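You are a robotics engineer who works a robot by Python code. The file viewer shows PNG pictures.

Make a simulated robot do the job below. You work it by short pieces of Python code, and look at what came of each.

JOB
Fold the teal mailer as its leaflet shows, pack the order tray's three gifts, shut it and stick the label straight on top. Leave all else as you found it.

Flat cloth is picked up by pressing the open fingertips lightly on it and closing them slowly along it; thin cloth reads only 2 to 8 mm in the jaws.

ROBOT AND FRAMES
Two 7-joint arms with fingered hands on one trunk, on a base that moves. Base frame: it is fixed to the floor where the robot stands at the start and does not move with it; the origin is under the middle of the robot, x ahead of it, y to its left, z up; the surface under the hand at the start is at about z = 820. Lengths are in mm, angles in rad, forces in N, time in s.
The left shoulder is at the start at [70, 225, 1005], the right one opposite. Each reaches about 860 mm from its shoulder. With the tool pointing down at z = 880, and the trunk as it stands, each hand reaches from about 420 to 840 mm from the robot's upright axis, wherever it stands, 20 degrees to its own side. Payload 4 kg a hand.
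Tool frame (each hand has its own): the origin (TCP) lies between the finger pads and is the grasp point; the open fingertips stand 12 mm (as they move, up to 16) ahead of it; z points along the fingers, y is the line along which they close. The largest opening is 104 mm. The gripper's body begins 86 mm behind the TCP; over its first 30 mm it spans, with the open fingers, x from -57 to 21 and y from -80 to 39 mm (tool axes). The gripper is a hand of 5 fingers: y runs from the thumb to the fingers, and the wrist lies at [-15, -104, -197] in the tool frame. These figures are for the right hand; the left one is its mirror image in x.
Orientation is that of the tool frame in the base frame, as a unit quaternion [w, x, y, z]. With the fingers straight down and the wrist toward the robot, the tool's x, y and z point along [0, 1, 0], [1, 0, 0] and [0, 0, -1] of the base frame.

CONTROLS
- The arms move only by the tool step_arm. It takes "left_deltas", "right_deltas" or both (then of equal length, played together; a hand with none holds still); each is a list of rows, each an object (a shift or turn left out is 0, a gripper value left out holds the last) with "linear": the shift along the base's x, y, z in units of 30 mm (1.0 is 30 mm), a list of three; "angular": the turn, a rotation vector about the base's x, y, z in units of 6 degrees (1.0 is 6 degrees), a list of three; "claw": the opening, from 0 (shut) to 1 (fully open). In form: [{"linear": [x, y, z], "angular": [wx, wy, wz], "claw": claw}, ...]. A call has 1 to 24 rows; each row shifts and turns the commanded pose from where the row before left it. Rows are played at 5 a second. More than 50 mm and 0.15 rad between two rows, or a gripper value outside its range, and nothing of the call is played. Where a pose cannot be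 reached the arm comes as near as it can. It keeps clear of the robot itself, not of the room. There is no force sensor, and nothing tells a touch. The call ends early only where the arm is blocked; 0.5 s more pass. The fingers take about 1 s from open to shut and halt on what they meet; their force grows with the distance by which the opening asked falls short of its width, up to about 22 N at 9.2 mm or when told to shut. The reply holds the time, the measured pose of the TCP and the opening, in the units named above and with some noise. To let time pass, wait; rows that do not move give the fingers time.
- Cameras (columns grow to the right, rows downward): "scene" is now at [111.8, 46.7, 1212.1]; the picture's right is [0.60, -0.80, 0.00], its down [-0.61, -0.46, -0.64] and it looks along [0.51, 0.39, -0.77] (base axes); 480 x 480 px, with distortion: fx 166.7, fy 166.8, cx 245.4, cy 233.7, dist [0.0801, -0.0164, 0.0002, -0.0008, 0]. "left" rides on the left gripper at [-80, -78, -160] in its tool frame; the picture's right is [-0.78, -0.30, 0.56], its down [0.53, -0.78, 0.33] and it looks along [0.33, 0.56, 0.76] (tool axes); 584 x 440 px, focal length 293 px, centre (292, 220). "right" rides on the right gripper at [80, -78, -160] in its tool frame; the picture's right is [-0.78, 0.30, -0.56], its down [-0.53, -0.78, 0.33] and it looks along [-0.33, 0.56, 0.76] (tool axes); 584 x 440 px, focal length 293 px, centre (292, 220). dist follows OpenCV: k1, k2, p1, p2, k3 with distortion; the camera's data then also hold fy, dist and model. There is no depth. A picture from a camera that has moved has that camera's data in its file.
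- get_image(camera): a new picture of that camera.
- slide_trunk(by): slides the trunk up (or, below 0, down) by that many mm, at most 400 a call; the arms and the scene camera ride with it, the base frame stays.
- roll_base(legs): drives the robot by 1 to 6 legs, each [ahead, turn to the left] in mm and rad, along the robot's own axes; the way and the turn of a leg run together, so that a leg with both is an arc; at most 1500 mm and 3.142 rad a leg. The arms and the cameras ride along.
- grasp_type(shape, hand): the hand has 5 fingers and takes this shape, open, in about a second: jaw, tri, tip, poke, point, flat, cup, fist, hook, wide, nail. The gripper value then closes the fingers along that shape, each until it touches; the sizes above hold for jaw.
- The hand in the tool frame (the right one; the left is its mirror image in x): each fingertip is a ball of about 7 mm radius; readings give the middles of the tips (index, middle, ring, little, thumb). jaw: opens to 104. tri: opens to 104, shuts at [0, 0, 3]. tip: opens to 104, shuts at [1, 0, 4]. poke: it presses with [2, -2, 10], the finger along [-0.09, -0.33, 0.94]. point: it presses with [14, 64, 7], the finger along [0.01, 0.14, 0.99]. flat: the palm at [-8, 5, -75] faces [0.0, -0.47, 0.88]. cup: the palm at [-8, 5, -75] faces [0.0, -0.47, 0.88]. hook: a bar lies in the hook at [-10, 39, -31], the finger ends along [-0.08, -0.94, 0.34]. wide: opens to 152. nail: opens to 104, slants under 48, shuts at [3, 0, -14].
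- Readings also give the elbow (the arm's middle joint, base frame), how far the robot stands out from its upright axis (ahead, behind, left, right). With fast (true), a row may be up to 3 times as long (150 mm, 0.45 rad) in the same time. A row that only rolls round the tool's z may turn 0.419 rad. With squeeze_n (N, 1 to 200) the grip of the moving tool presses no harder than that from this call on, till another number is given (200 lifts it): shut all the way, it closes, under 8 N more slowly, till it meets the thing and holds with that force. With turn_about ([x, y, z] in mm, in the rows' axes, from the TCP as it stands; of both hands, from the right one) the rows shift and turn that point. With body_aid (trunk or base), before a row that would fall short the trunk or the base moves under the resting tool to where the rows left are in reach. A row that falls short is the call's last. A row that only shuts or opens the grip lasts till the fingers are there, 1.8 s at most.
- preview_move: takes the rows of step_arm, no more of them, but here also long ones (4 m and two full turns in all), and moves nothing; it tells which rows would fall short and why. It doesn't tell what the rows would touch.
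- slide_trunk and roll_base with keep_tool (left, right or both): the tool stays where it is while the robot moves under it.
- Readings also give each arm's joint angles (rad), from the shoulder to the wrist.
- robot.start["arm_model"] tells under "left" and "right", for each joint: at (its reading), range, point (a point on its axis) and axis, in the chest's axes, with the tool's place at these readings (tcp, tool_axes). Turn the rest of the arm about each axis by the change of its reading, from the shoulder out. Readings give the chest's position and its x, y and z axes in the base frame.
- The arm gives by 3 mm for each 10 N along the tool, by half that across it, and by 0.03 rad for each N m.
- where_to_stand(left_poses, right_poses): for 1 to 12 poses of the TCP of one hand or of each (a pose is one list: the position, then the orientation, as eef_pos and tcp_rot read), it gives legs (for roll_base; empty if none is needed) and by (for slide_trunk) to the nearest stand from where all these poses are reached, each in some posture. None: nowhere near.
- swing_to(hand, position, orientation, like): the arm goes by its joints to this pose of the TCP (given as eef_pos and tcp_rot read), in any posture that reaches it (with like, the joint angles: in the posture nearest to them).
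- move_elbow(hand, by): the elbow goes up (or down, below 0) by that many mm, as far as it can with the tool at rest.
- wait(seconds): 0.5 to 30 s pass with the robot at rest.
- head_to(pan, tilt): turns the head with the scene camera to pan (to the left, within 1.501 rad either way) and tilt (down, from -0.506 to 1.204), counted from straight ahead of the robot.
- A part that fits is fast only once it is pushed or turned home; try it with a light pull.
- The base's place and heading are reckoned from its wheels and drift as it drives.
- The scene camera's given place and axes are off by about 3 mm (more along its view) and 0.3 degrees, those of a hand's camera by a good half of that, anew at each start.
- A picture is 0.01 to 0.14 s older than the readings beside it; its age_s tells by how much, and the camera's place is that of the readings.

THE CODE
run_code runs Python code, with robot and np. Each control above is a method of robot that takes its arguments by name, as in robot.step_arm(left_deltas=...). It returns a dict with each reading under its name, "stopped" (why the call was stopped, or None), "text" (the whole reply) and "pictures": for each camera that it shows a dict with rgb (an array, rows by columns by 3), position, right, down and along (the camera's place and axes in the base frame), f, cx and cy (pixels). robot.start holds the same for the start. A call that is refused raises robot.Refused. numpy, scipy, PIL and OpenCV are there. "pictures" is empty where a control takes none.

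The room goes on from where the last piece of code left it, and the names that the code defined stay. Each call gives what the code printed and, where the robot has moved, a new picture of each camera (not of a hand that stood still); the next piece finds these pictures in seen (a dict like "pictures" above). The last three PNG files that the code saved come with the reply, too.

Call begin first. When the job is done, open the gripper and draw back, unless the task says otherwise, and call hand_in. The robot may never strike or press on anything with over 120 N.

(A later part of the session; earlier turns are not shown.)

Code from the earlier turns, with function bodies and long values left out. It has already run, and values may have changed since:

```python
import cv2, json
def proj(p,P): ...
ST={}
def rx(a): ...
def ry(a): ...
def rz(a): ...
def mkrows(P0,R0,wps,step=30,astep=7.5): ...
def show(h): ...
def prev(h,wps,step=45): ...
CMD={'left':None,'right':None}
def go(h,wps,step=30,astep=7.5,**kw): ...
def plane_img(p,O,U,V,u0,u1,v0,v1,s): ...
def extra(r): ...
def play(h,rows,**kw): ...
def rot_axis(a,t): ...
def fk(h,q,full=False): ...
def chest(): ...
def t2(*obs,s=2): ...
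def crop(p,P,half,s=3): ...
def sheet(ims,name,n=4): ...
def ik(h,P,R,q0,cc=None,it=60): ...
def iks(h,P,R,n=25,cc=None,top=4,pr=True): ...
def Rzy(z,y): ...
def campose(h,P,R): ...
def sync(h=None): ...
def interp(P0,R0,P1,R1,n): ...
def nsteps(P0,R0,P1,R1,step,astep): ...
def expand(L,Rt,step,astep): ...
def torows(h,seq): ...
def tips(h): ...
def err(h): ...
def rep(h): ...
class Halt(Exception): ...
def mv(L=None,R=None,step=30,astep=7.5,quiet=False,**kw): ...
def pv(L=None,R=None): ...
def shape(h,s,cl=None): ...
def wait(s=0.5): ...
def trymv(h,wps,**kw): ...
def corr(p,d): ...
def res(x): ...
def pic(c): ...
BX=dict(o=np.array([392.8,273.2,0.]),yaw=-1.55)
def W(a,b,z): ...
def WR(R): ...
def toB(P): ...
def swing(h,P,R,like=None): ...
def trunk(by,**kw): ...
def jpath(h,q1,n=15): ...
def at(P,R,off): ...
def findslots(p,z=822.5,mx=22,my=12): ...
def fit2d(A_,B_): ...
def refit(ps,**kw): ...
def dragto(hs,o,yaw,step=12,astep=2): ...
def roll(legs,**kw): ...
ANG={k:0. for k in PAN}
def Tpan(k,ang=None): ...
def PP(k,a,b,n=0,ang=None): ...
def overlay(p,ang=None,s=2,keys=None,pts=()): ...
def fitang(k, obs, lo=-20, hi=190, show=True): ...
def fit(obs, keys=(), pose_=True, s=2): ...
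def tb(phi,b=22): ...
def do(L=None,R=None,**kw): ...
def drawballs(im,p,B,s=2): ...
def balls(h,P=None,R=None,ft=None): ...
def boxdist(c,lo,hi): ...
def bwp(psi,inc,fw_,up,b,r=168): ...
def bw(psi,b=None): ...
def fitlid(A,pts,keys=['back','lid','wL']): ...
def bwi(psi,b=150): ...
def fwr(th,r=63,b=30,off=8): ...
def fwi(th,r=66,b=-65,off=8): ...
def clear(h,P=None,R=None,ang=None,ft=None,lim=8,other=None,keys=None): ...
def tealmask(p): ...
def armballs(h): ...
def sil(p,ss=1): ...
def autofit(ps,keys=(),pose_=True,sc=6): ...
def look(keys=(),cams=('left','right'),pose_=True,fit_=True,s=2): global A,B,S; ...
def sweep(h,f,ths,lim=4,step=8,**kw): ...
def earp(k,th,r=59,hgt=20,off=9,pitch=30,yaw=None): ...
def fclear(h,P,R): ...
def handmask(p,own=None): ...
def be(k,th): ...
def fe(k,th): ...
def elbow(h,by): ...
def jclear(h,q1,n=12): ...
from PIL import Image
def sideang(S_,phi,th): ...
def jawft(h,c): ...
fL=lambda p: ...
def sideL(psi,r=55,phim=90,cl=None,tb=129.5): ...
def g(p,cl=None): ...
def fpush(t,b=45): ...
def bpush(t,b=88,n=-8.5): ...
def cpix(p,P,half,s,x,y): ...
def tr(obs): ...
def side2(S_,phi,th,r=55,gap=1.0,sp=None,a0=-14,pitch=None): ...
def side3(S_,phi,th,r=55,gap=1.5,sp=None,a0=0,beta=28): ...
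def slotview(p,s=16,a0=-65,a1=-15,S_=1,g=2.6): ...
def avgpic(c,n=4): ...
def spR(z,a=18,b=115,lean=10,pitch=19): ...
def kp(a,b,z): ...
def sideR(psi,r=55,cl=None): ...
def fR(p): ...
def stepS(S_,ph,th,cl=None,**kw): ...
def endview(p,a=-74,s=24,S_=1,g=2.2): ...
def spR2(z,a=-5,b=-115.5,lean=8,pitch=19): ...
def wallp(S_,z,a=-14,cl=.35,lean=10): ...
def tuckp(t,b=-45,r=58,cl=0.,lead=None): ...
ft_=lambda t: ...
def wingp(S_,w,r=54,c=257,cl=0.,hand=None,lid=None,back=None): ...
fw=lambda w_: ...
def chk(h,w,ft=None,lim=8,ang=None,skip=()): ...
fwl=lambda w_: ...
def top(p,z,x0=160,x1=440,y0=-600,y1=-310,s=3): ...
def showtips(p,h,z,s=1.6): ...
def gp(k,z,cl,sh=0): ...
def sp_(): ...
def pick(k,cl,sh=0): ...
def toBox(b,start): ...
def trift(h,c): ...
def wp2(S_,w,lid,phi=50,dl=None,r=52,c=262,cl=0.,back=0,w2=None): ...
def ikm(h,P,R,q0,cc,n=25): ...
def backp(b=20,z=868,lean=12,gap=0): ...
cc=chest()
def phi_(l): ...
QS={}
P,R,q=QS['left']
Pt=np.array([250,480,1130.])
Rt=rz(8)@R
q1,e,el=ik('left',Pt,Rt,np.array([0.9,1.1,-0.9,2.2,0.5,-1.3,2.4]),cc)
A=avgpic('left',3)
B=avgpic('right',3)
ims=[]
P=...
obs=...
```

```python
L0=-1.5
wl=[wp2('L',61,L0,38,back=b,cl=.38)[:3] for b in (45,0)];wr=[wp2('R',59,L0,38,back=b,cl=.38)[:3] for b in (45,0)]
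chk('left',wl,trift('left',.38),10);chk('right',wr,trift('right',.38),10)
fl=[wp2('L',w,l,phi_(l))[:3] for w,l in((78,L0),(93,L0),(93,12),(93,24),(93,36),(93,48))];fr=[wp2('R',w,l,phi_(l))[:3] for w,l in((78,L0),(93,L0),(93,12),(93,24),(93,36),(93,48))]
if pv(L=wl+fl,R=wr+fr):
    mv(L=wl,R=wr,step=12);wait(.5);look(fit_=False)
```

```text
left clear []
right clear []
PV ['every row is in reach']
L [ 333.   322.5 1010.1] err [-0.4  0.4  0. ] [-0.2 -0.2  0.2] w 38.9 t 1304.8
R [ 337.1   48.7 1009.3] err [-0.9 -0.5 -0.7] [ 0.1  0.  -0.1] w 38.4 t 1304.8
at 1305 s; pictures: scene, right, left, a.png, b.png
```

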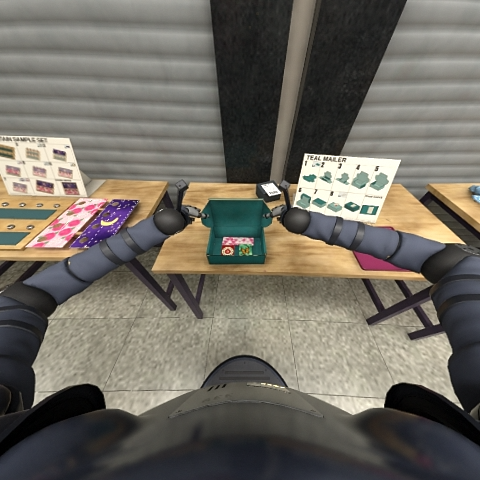

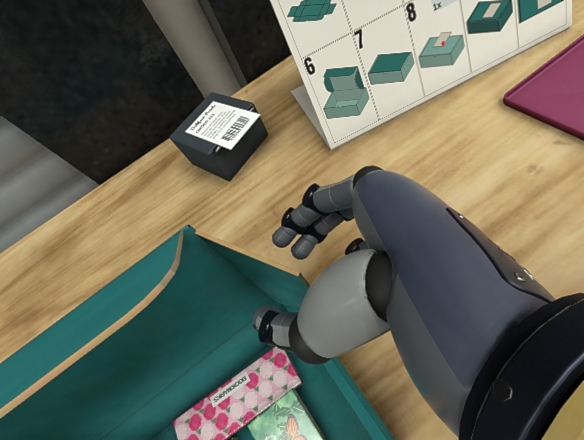

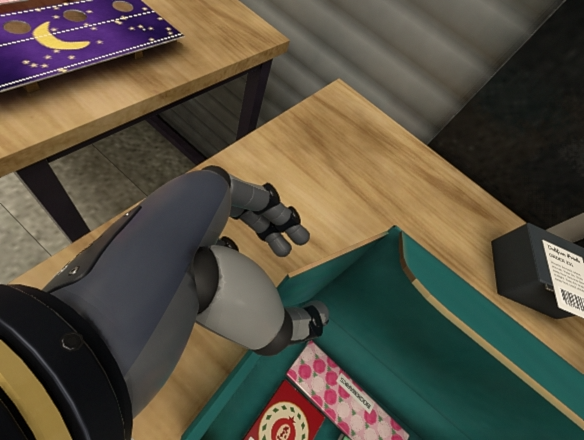

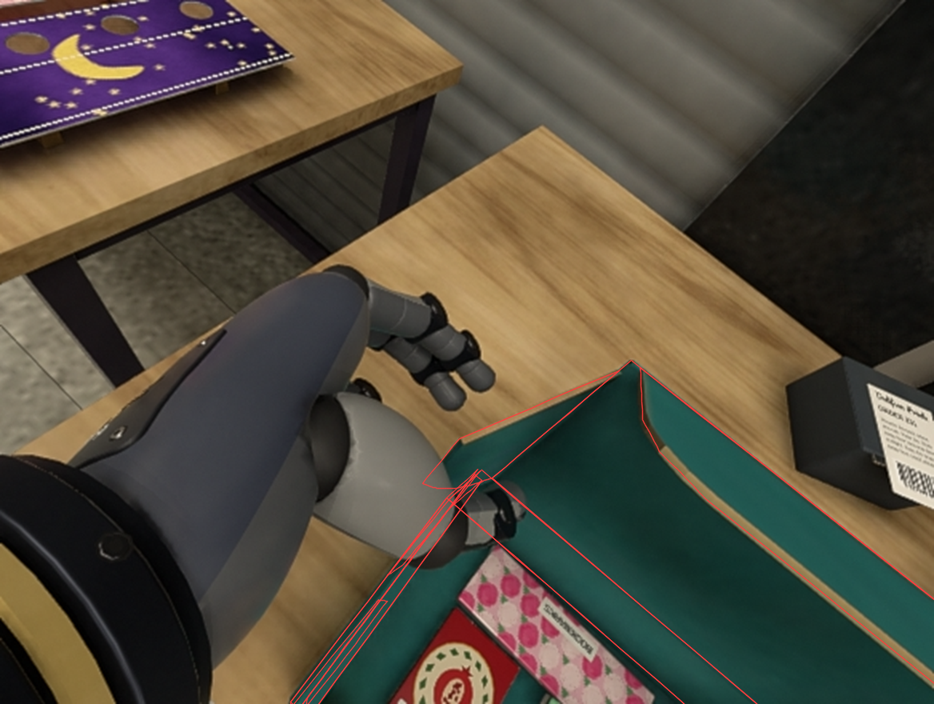

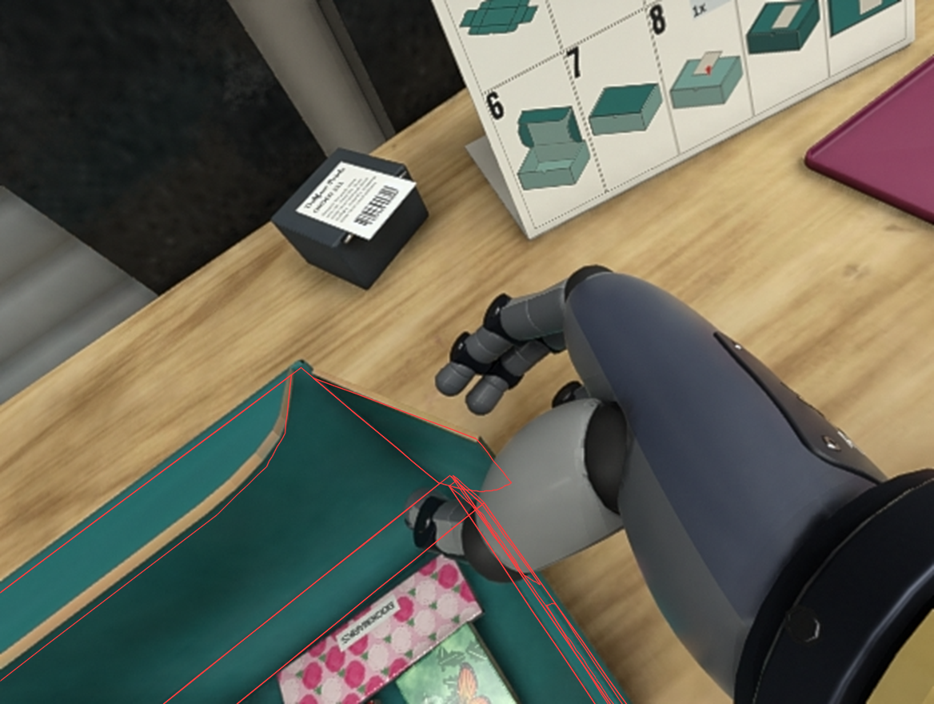

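```python
for c in (.22,.1,0):
    mv(L=[(None,None,c)],R=[(None,None,c)],quiet=True,squeeze_n=12)
wait(.7);rep('left');rep('right');print(ST['left_fingertips'],ST['right_fingertips'])
def both(w,l,**kw): return dict(L=[wp2('L',w,l,phi_(l),**kw)[:3]],R=[wp2('R',w,l,phi_(l),**kw)[:3]])
for w in (70,82,93):
    mv(**both(w,L0),step=6,astep=4,quiet=True);print(w,err('left')[0].round(1),err('right')[0].round(1))
ANG['wL']=ANG['wR']=93
look(fit_=False)
```

```text
L [ 333.3  322.7 1010. ] err [-0.1  0.6 -0.1] [-0.1 -0.2  0.3] w 8.8 t 1309.5
R [ 338.4   48.  1010. ] err [ 0.4 -1.2  0. ] [ 0.1  0.  -0.1] w 0.7 t 1309.5
[[-8.2, 8.1, 1.6], [7.7, 8.1, 3.6], [25.1, -5.5, -65.3], [36.1, -5.7, -69.6], [-1.0, -5.9, 0.7]] [[8.2, 7.5, 3.7], [-8.3, 6.9, 3.9], [-24.1, -6.6, -62.4], [-36.4, -7.4, -68.1], [0.0, -7.9, 1.6]]
70 [-1.   0.6  0.4] [0.6 0.4 1.1]
82 [-1.2  2.1  0.4] [ 1.8 -2.7  0.3]
93 [-1.3  1.6  0.6] [-1.3 -1.4 -0.3]
at 1313 s; pictures: scene, right, left, a.png, b.png
```

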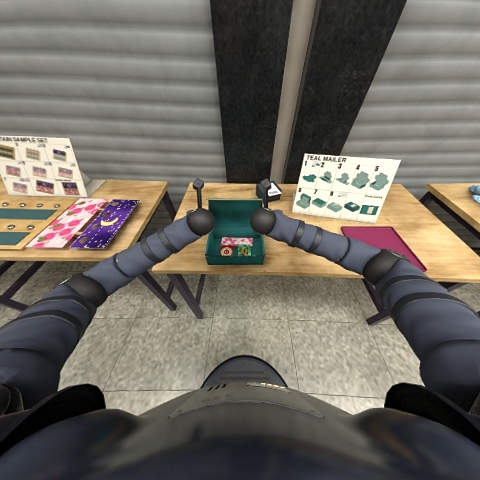

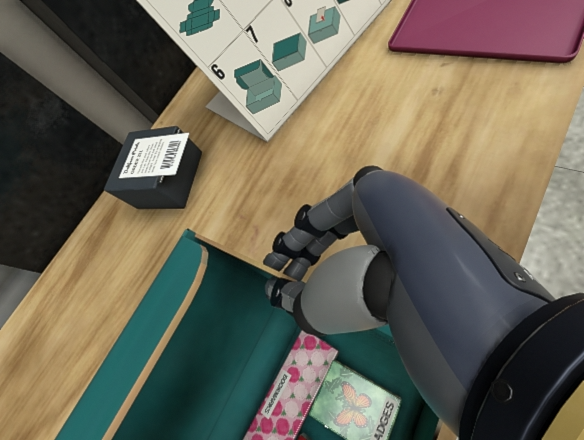

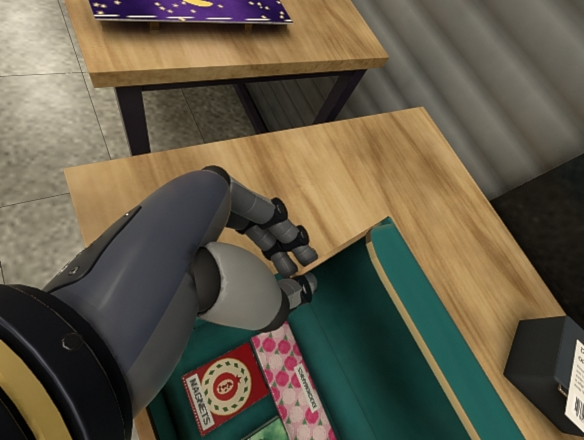

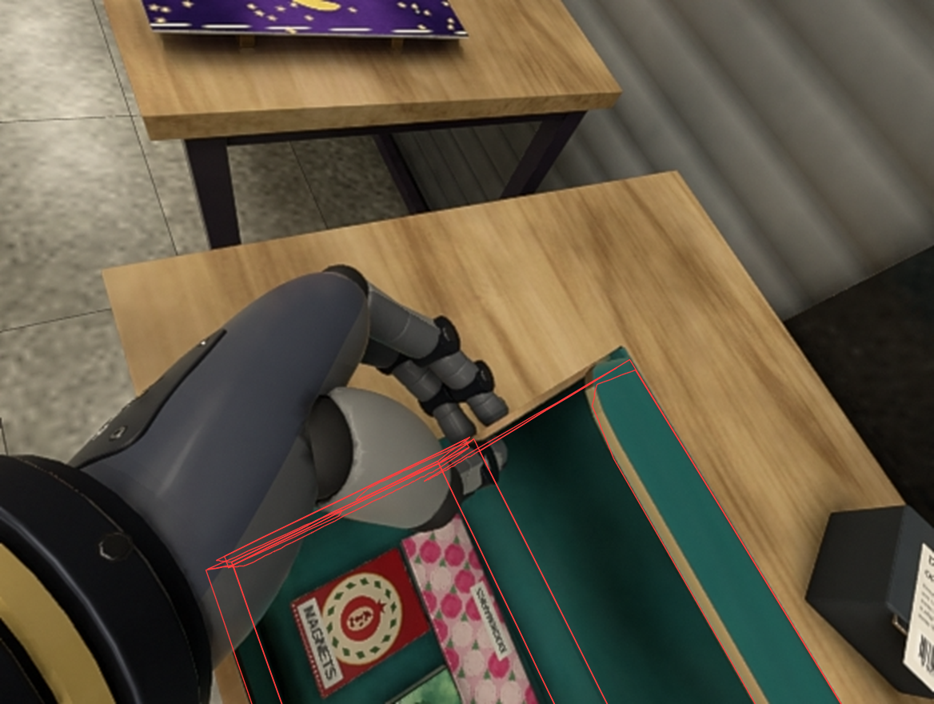

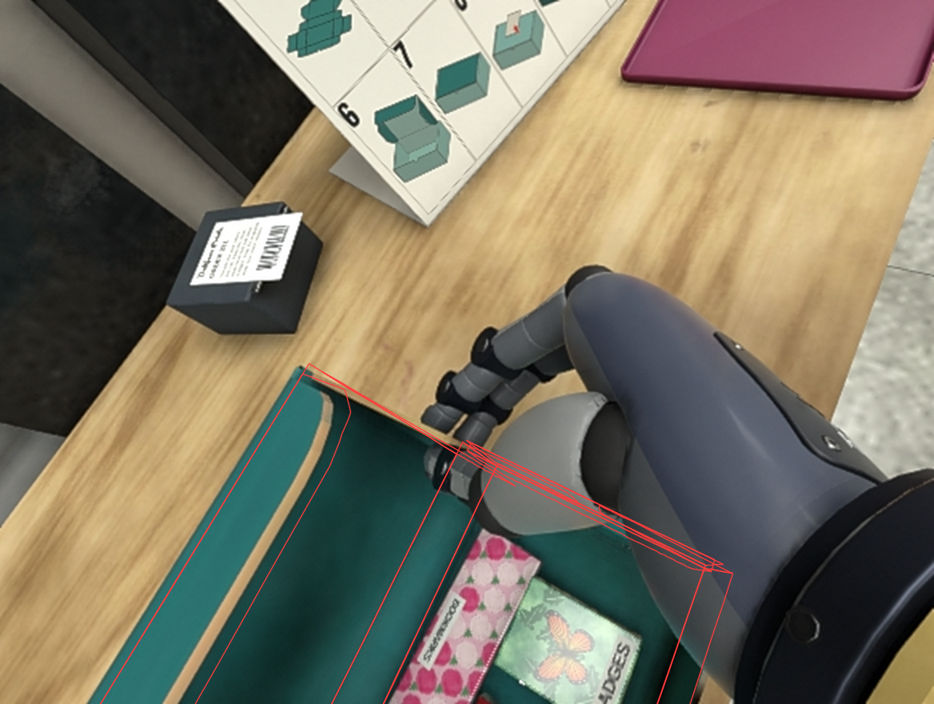

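```python
def tiles(items,half=30,sc=5,name='a.png',n=4):
    ims=[]
    for p,P in items:
        u,v=proj(p,P);u0,v0=int(u)-half,int(v)-half
        a=np.array(Image.fromarray(p['rgb']).crop((u0,v0,u0+2*half,v0+2*half)).resize((2*half*sc,)*2,Image.BICUBIC))
        a=(255*(a/255.)**.7).astype(np.uint8)
        cv2.circle(a,(int((u-u0+.5)*sc),int((v-v0+.5)*sc)),3,(255,0,0),-1);cv2.putText(a,'%d,%d'%(u0,v0),(2,14),0,.5,(255,255,0));ims.append(a)
    while len(ims)%n: ims.append(ims[0]*0)
    Image.fromarray(np.vstack([np.hstack(ims[i:i+n]) for i in range(0,len(ims),n)])).save(name)
A=avgpic('left',3);B=avgpic('right',3);S=avgpic('scene',3)
tiles([(A,PP('lid',304,108.5)),(A,PP('wL',274,176)),(A,PP('base',78,111)),(A,PP('base',-78,111)),(B,PP('lid',304,-108.5)),(B,PP('wR',274,-176)),(B,PP('base',78,-111)),(B,PP('base',-78,-111))])
o=overlay(S,s=6).crop((190*6,185*6,290*6,275*6));o.save('b.png')
```

```text
at 1313 s; pictures: a.png, b.png
```

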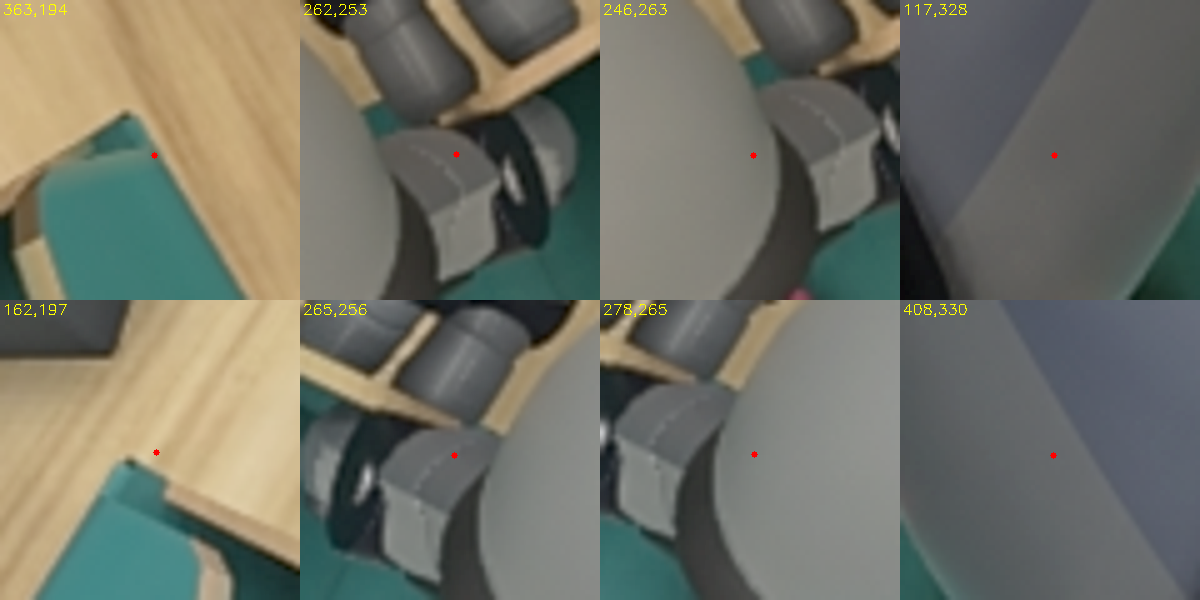

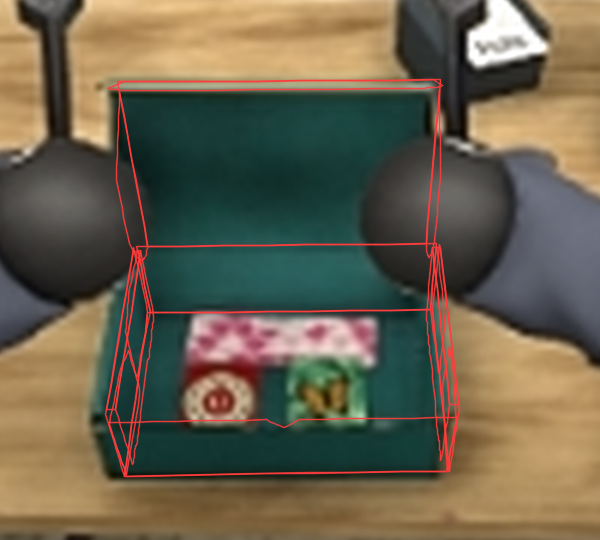

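```python
old=(BX['o'].copy(),BX['yaw'])
obs=[(A,'lid',304,108.5,388.6,217.5),(A,'wL',274,176,289.5,276.9),(B,'lid',304,-108.5,187.5,231.5),(B,'wR',274,-176,297.5,280.9)]
ANG['lid']=-1.5
fit(obs,('wL','wR'),s=1)
overlay(A).resize((934,704)).save('a.png');overlay(B).resize((934,704)).save('b.png')
for h in('left','right'): print(h,[toB(t).round(1) for t in np.array(tips(h))[[0,1,4]]])
```

```text
o [297.4 190.2] yaw 1.0 {'wL': np.float64(93.0), 'wR': np.float64(86.3)} res [0.9 0.2 1.5 0.8]
left [array([  40.7,  110.1, 1014. ]), array([  28.9,  110.8, 1000.3]), array([  29.4,   96.6, 1011.1])]
right [array([  38.7, -118.8, 1011.9]), array([  27.3, -118.6,  998.7]), array([  28.9, -105. , 1010.5])]
at 1313 s; pictures: a.png, b.png
```

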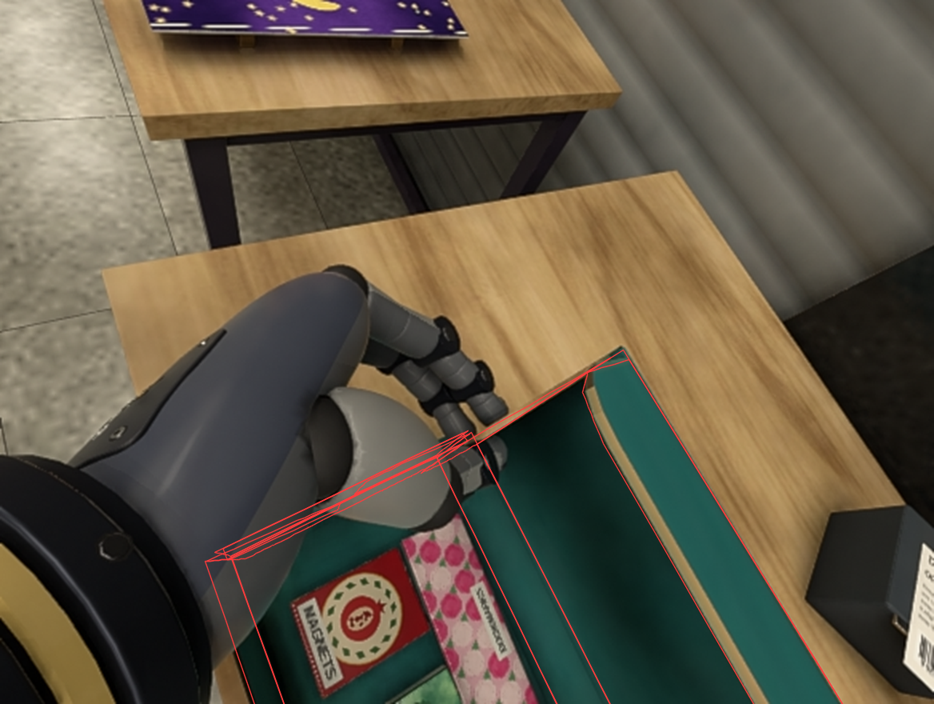

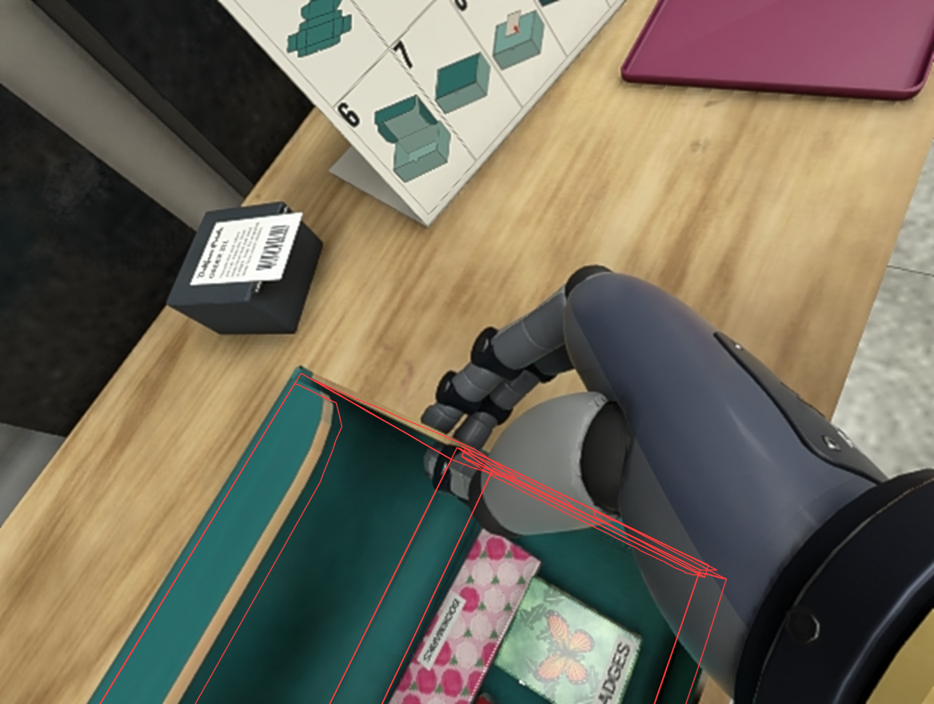

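```python
PL=wp2('L',95,L0,38,dl=26)[:3];PR=wp2('R',98,L0,38,dl=17)[:3]
print(PL[0]-CMD['left'][0],PR[0]-CMD['right'][0])
print([x for x in clear('right',PR[0],PR[1],lim=10,other=balls('left',PL[0],PL[1])) if x[2]!='wR'])
do(L=[PL],R=[PR],step=4,astep=3);wait(.5)
def meas(lid):
    global A,B
    A=avgpic('left',2);B=avgpic('right',2);ANG['lid']=lid
    tiles([(A,PP('lid',304,108.5)),(A,PP('wL',274,176)),(B,PP('lid',304,-108.5)),(B,PP('wR',274,-176))],name='c.png')
    overlay(A).resize((934,704)).save('a.png');overlay(B).resize((934,704)).save('b.png')
    for h in('left','right'):
        t=np.array(tips(h));print(h,toB((t[0]+t[1])/4+t[4]/2).round(1))
ANG.update(wL=95,wR=96);meas(-1.5)
```

```text
[ 0.84828806  2.61367314 -0.03391658] [1.87350309 9.60729039 0.08104501]
[]
PV ['every row is in reach']
L [ 327.1  297.1 1011. ] err [-0.5  1.1  0.7] [0.1 0.1 0.1] w 7.2 t 1313.9
R [ 330.7   88.7 1010.3] err [-0.8 -0.2 -0.1] [-0.1 -0.1 -0.4] w 0.7 t 1313.9
left [  33.8  105.4 1009.2]
right [  32.6 -101.5 1007.6]
at 1314 s; pictures: scene, right, c.png, a.png, b.png
```

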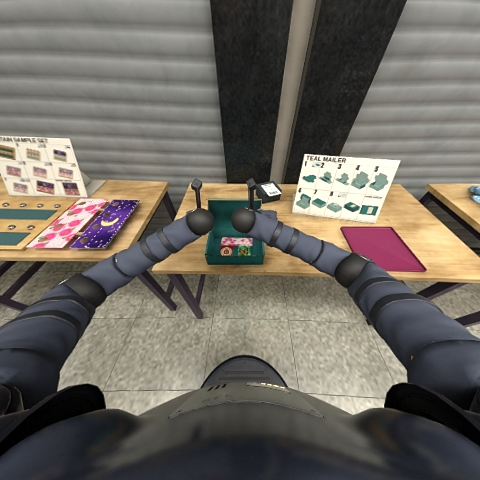

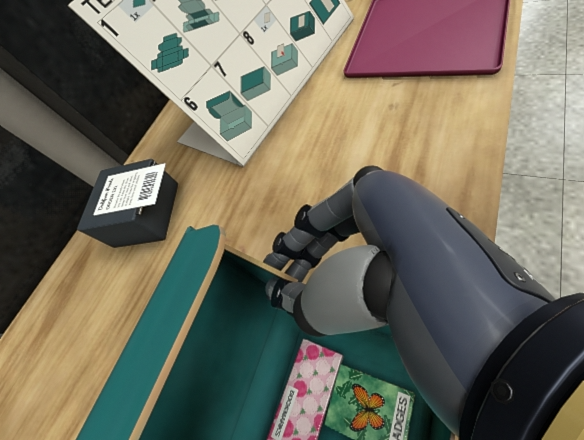

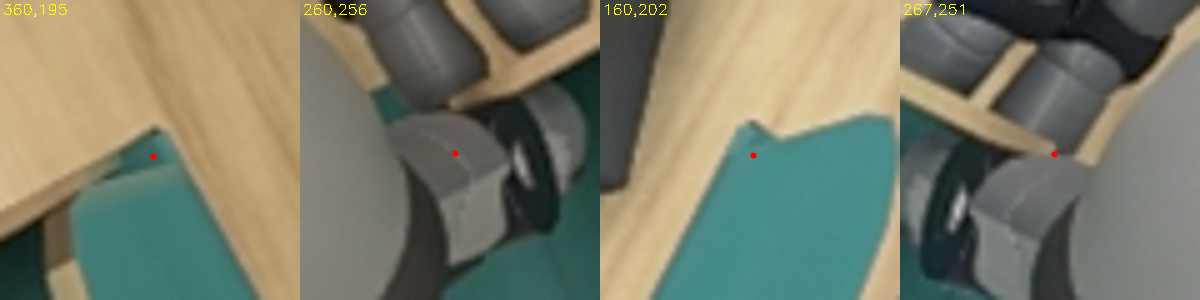

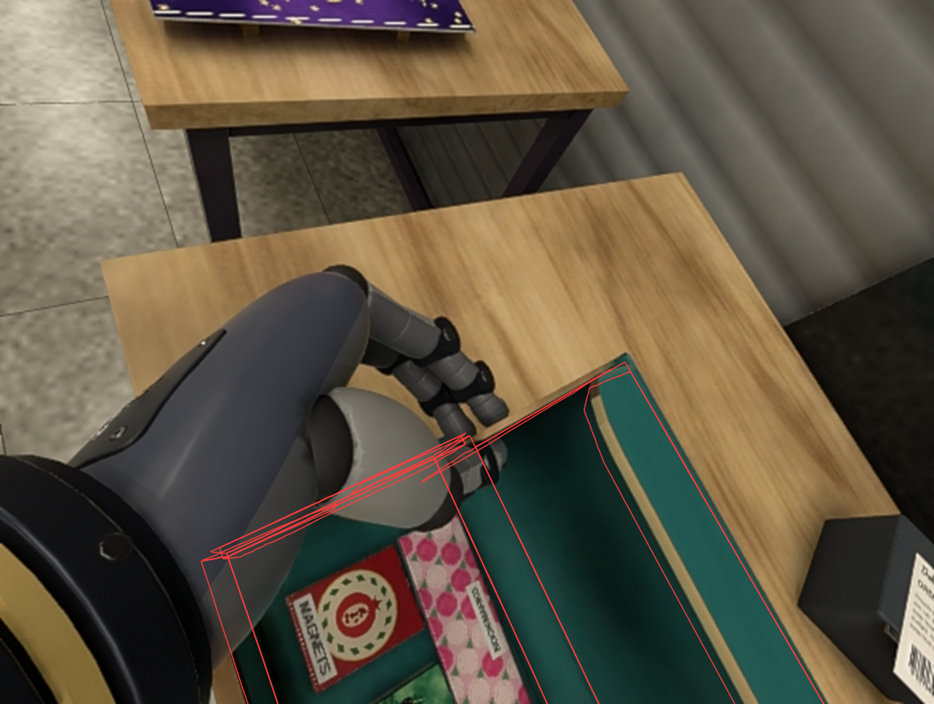

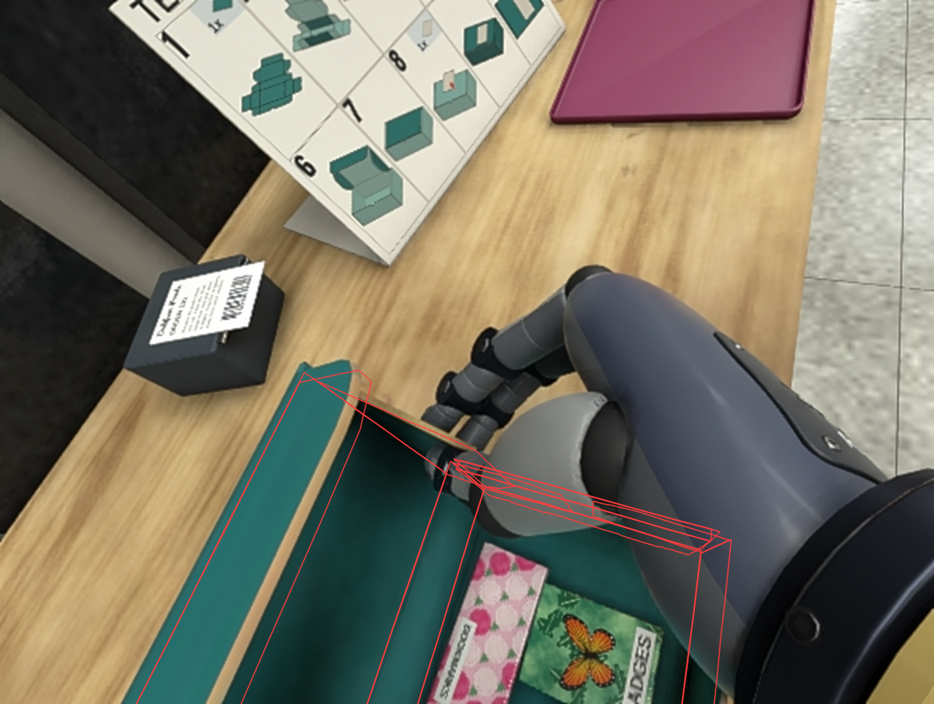

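```python
def both(l,wl=95.5,wr=97,**kw): return dict(L=[wp2('L',wl,l,phi_(l),dl=26,**kw)[:3]],R=[wp2('R',wr,l,phi_(l),dl=19,**kw)[:3]])
for l in (4,10,16,22,27):
    mv(**both(l),step=5,astep=3,quiet=True);eL,eR=err('left')[0],err('right')[0];print(l,eL.round(1),eR.round(1))
    if max(np.linalg.norm(eL),np.linalg.norm(eR))>5: break
meas(l)
```

```text
4 [-0.1  0.9  0.9] [-0.3 -2.8  0.5]
10 [0.  0.5 1.6] [-0.8 -1.   0.6]
16 [-0.5  0.7  1.4] [-0.3 -1.2  1.4]
22 [-1.1  0.7  2. ] [-0.4 -1.7  3.1]
27 [-0.7  1.   2.6] [-1.2  0.1  3.1]
left [-13.1 105.6 976.4]
right [ -14.4 -101.1  975.6]
at 1320 s; pictures: scene, right, left, c.png, a.png, b.png
```

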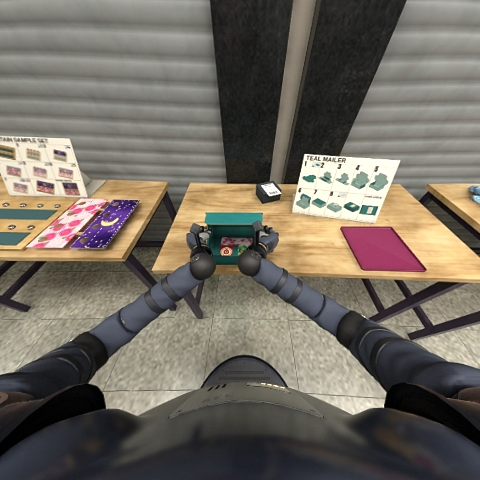

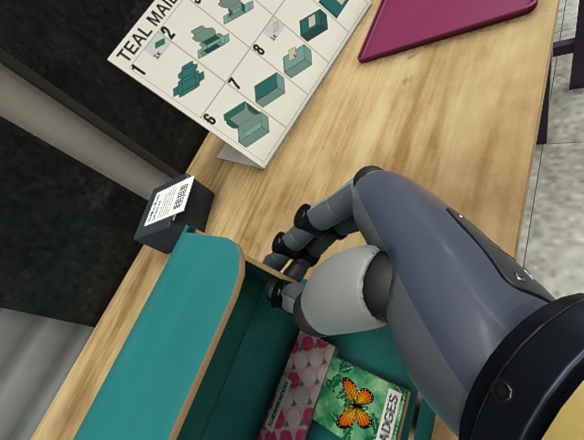

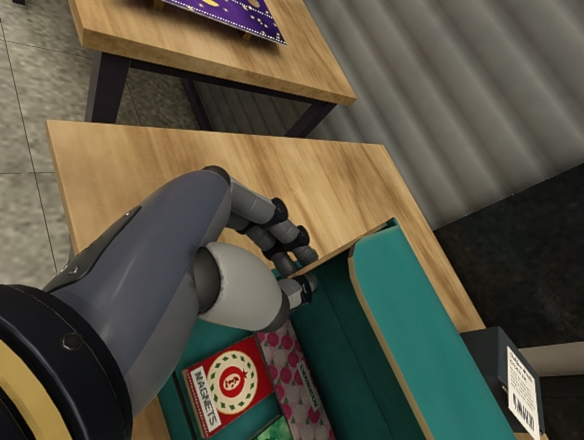

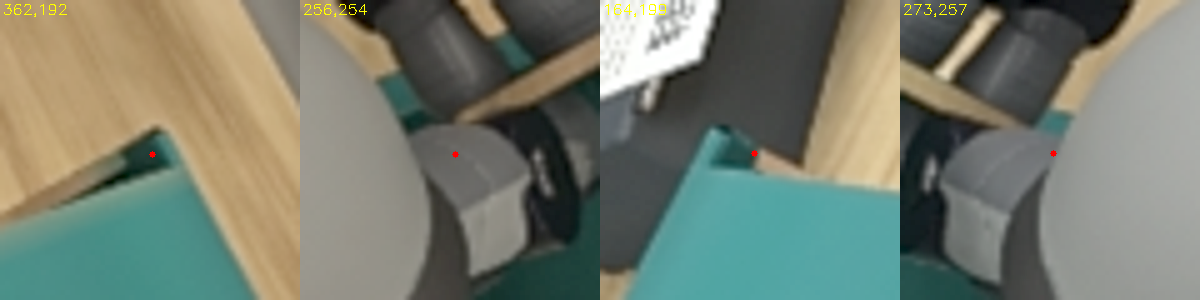

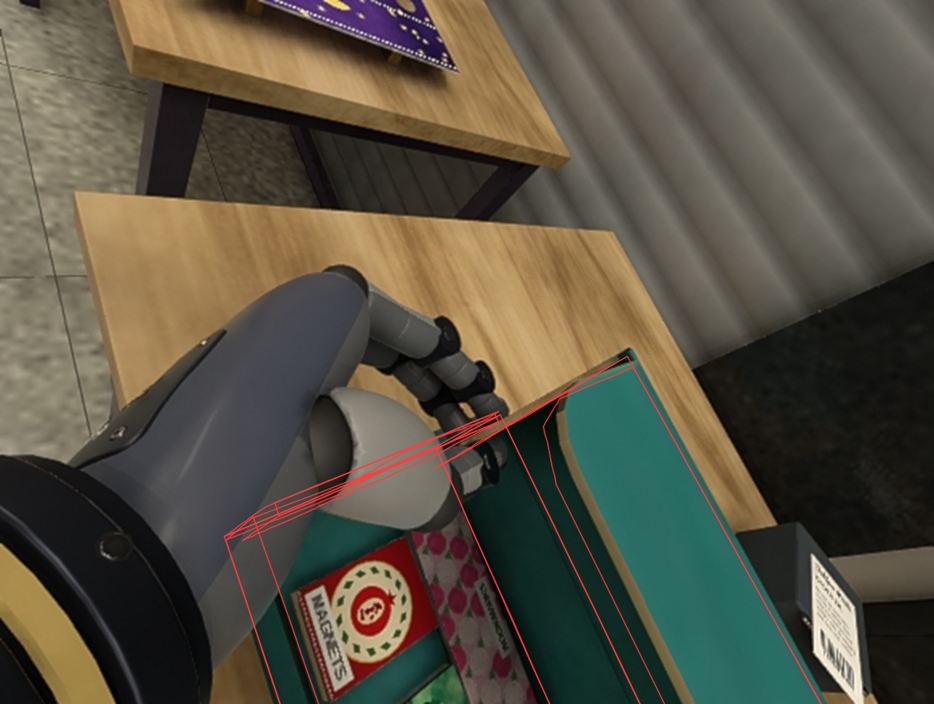

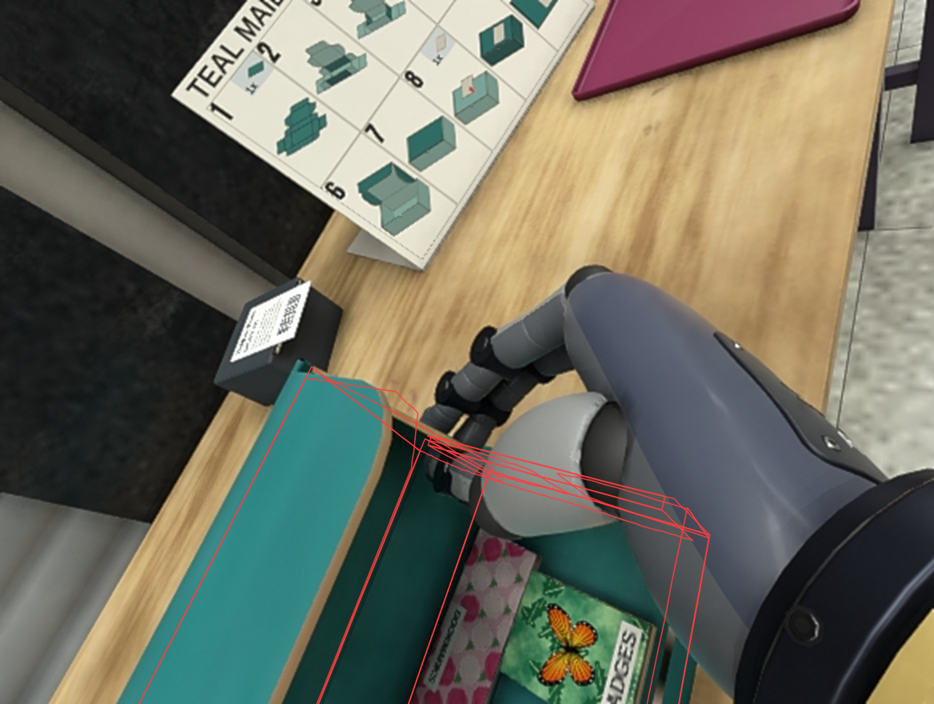

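```python
wait(1);rep('left');rep('right')
S=avgpic('scene',4)
im=Image.fromarray(S['rgb']).crop((180,195,295,285)).resize((1035,810),Image.BICUBIC);im=Image.fromarray((255*(np.array(im)/255.)**.65).astype(np.uint8));im.save('a.png')
mv(**both(30),step=5,astep=3,quiet=True);wait(1);rep('left');rep('right')
mv(**both(33),step=5,astep=3,quiet=True);wait(1);rep('left');rep('right')
```

```text
L [279.5 295.5 976.8] err [-0.8  0.8  2.5] [-0.  -0.3  0.3] w 7.6 t 1320.9
R [282.7  87.  977.4] err [-1.4  0.1  3. ] [-0.  -0.2 -0.1] w 1.4 t 1320.9
L [274.6 296.2 971.2] err [-1.9  1.5  1.9] [ 0.4 -0.1  0.2] w 7.5 t 1322.8
R [280.1  86.  971.5] err [-0.1 -0.8  2.1] [-0.1 -0.3 -0.3] w 1.4 t 1322.8
L [269.9 296.2 965.7] err [-3.   1.6  1.7] [-0.  -0.2  0.3] w 7.6 t 1324.7
R [276.1  84.4 965.6] err [-0.6 -2.3  1.4] [-0.2 -0.1 -0.3] w 1.4 t 1324.7
at 1325 s; pictures: scene, right, left, a.png
```

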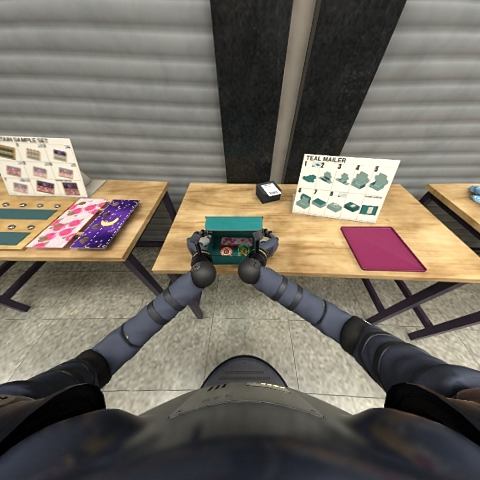

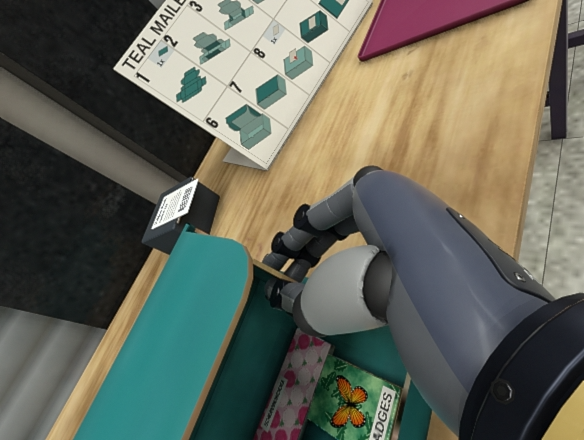

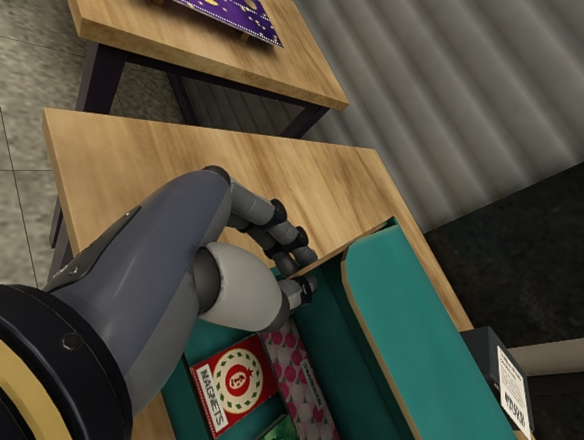

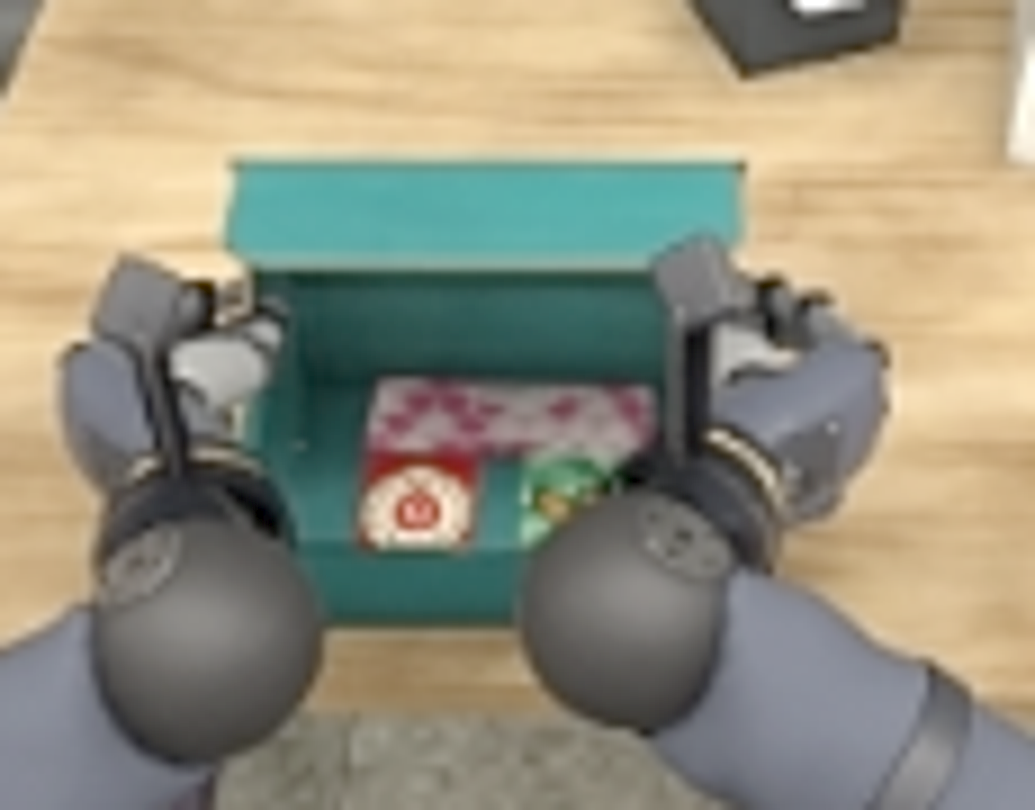

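```python
for l in (37,41,45,49):
    mv(**both(l),step=5,astep=3,quiet=True);wait(.5);eL,eR=err('left')[0],err('right')[0];print(l,eL.round(1),eR.round(1))
    if max(eL[2],eR[2])>4: break
meas(l-3)
S=avgpic('scene',4)
im=Image.fromarray(S['rgb']).crop((180,195,295,285)).resize((1035,810),Image.BICUBIC);im=Image.fromarray((255*(np.array(im)/255.)**.65).astype(np.uint8));im.save('c.png')
show('left');show('right')
```

```text
37 [-1.1  1.8 -0.4] [-0.7 -1.3  1.6]
41 [-1.5  0.4  0.4] [-1.2 -0.6  1.4]
45 [-1.6  0.8  0.6] [-0.3 -1.9  1.3]
49 [-1.   0.9 -0.1] [-2.7 -0.3  1.6]
left [-35.1 105.4 932.9]
right [ -36.2 -102.1  935. ]
left P [257.9 295.3 933.4] y [ 0.35  0.93 -0.14] z [ 0.92 -0.37 -0.14] w 7.0 q [-0.    0.27 -0.59  1.89 -0.99 -0.98  2.83] el [-211.5, 451.7, 931.5]
right P [259.9  86.2 935.2] y [ 0.25 -0.96 -0.15] z [ 0.95  0.28 -0.15] w 0.1 q [ 0.31  0.22 -1.02  1.72 -0.96 -1.44  3.01] el [-117.0, -127.9, 947.3]
at 1330 s; pictures: scene, right, left, a.png, b.png, c.png
```

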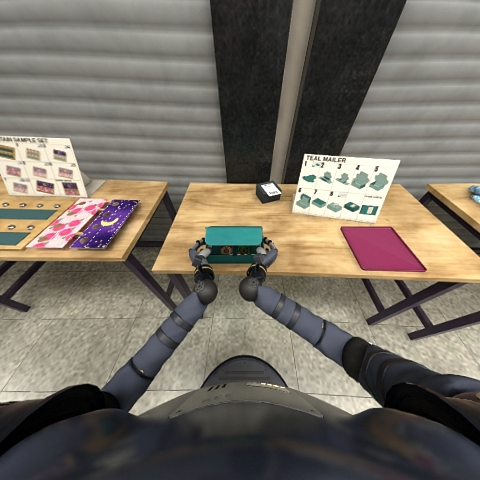

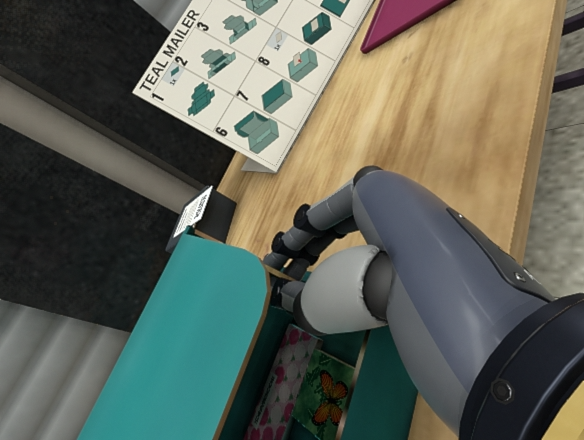

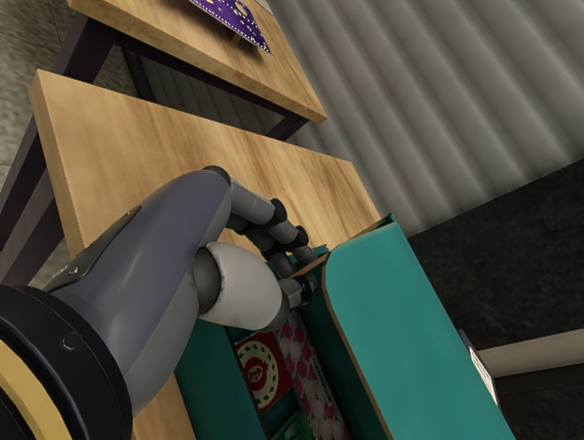

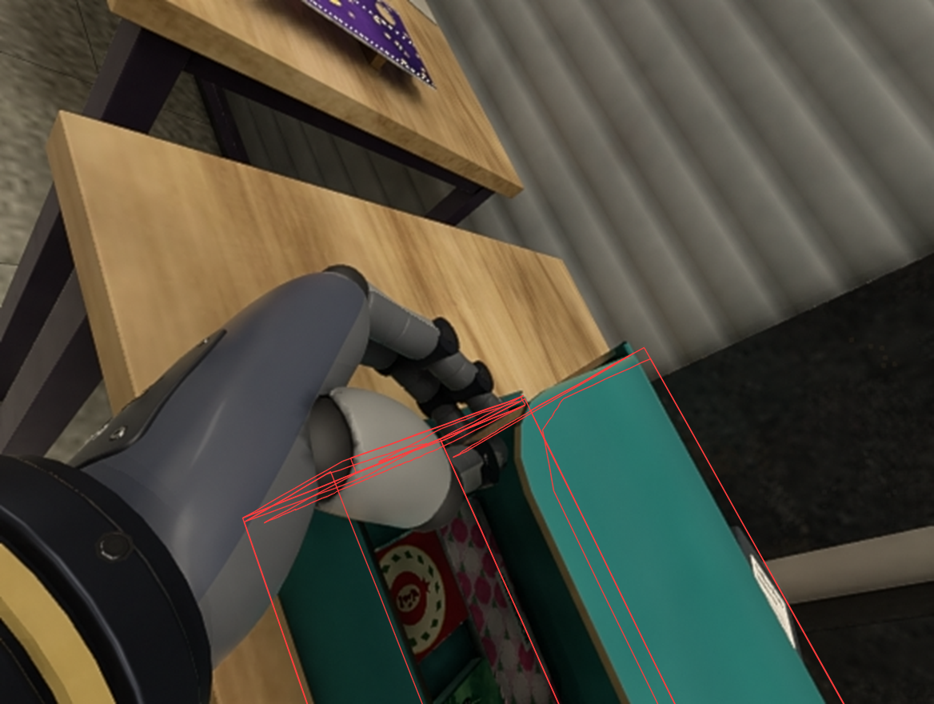

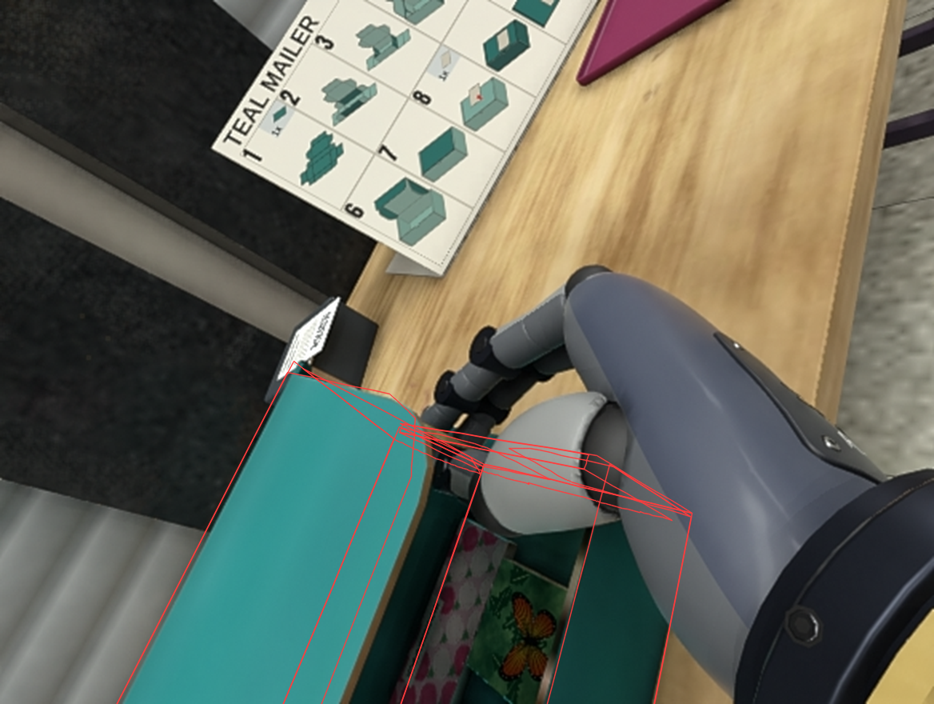

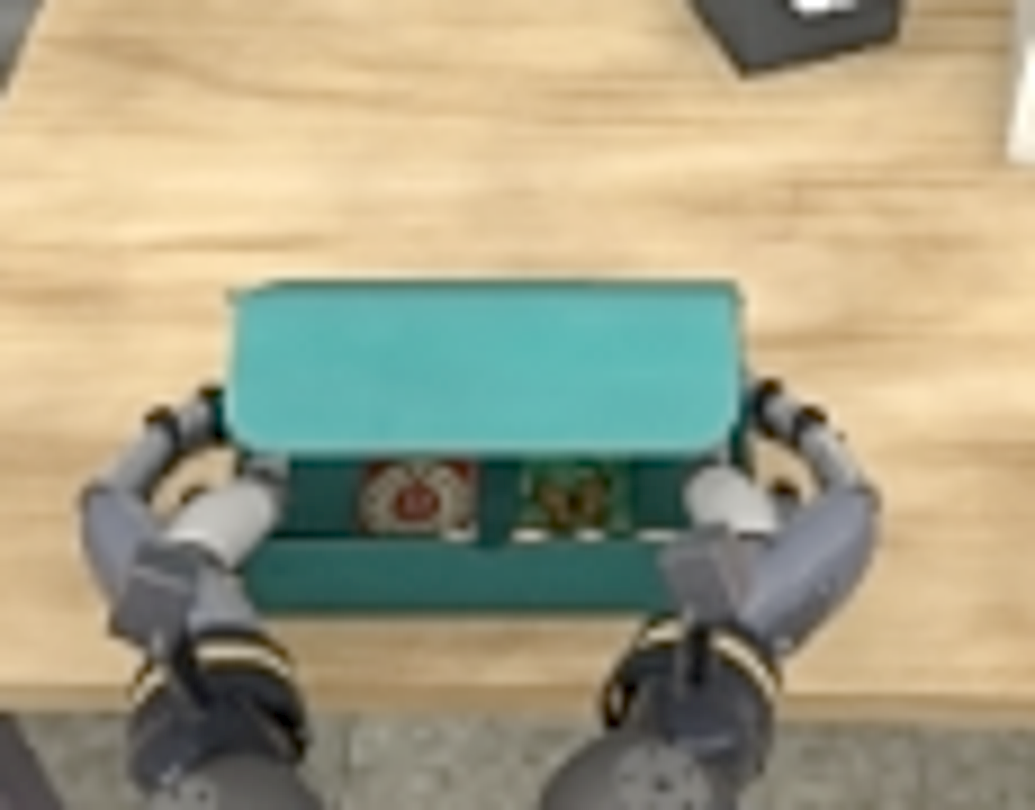

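```python
P,R=CMD['right']
mv(R=[(P,R,.27)],quiet=True,squeeze_n=200);wait(.5)
R2=ry(10)@R
w=[(P-R[:,2]*25+[0,-3,0],R,.27),(P-R[:,2]*70+[0,-12,0],R2,.27),(P-R[:,2]*100+[0,-40,60],ry(25)@R,.27)]
do(R=w,step=12);wait(.5);show('right');rep('left')
look(fit_=False)
```

```text
PV ['every row is in reach']
R [ 167.8   18.4 1008.8] err [ 0.  -0.1  0.3] [0.1 0.  0.1] w 29.3 t 1336.5
right P [ 167.7   18.6 1008.6] y [ 0.17 -0.95 -0.24] z [ 0.8   0.28 -0.54] w 29.3 q [ 0.16  0.21 -0.72  2.36 -0.64 -1.85  2.27] el [-159.0, -130.0, 933.0]
L [257.3 294.4 933.5] err [-1.6  0.   0. ] [0.2 0.2 0.2] w 7.0 t 1337.0
at 1337 s; pictures: scene, right, a.png, b.png
```

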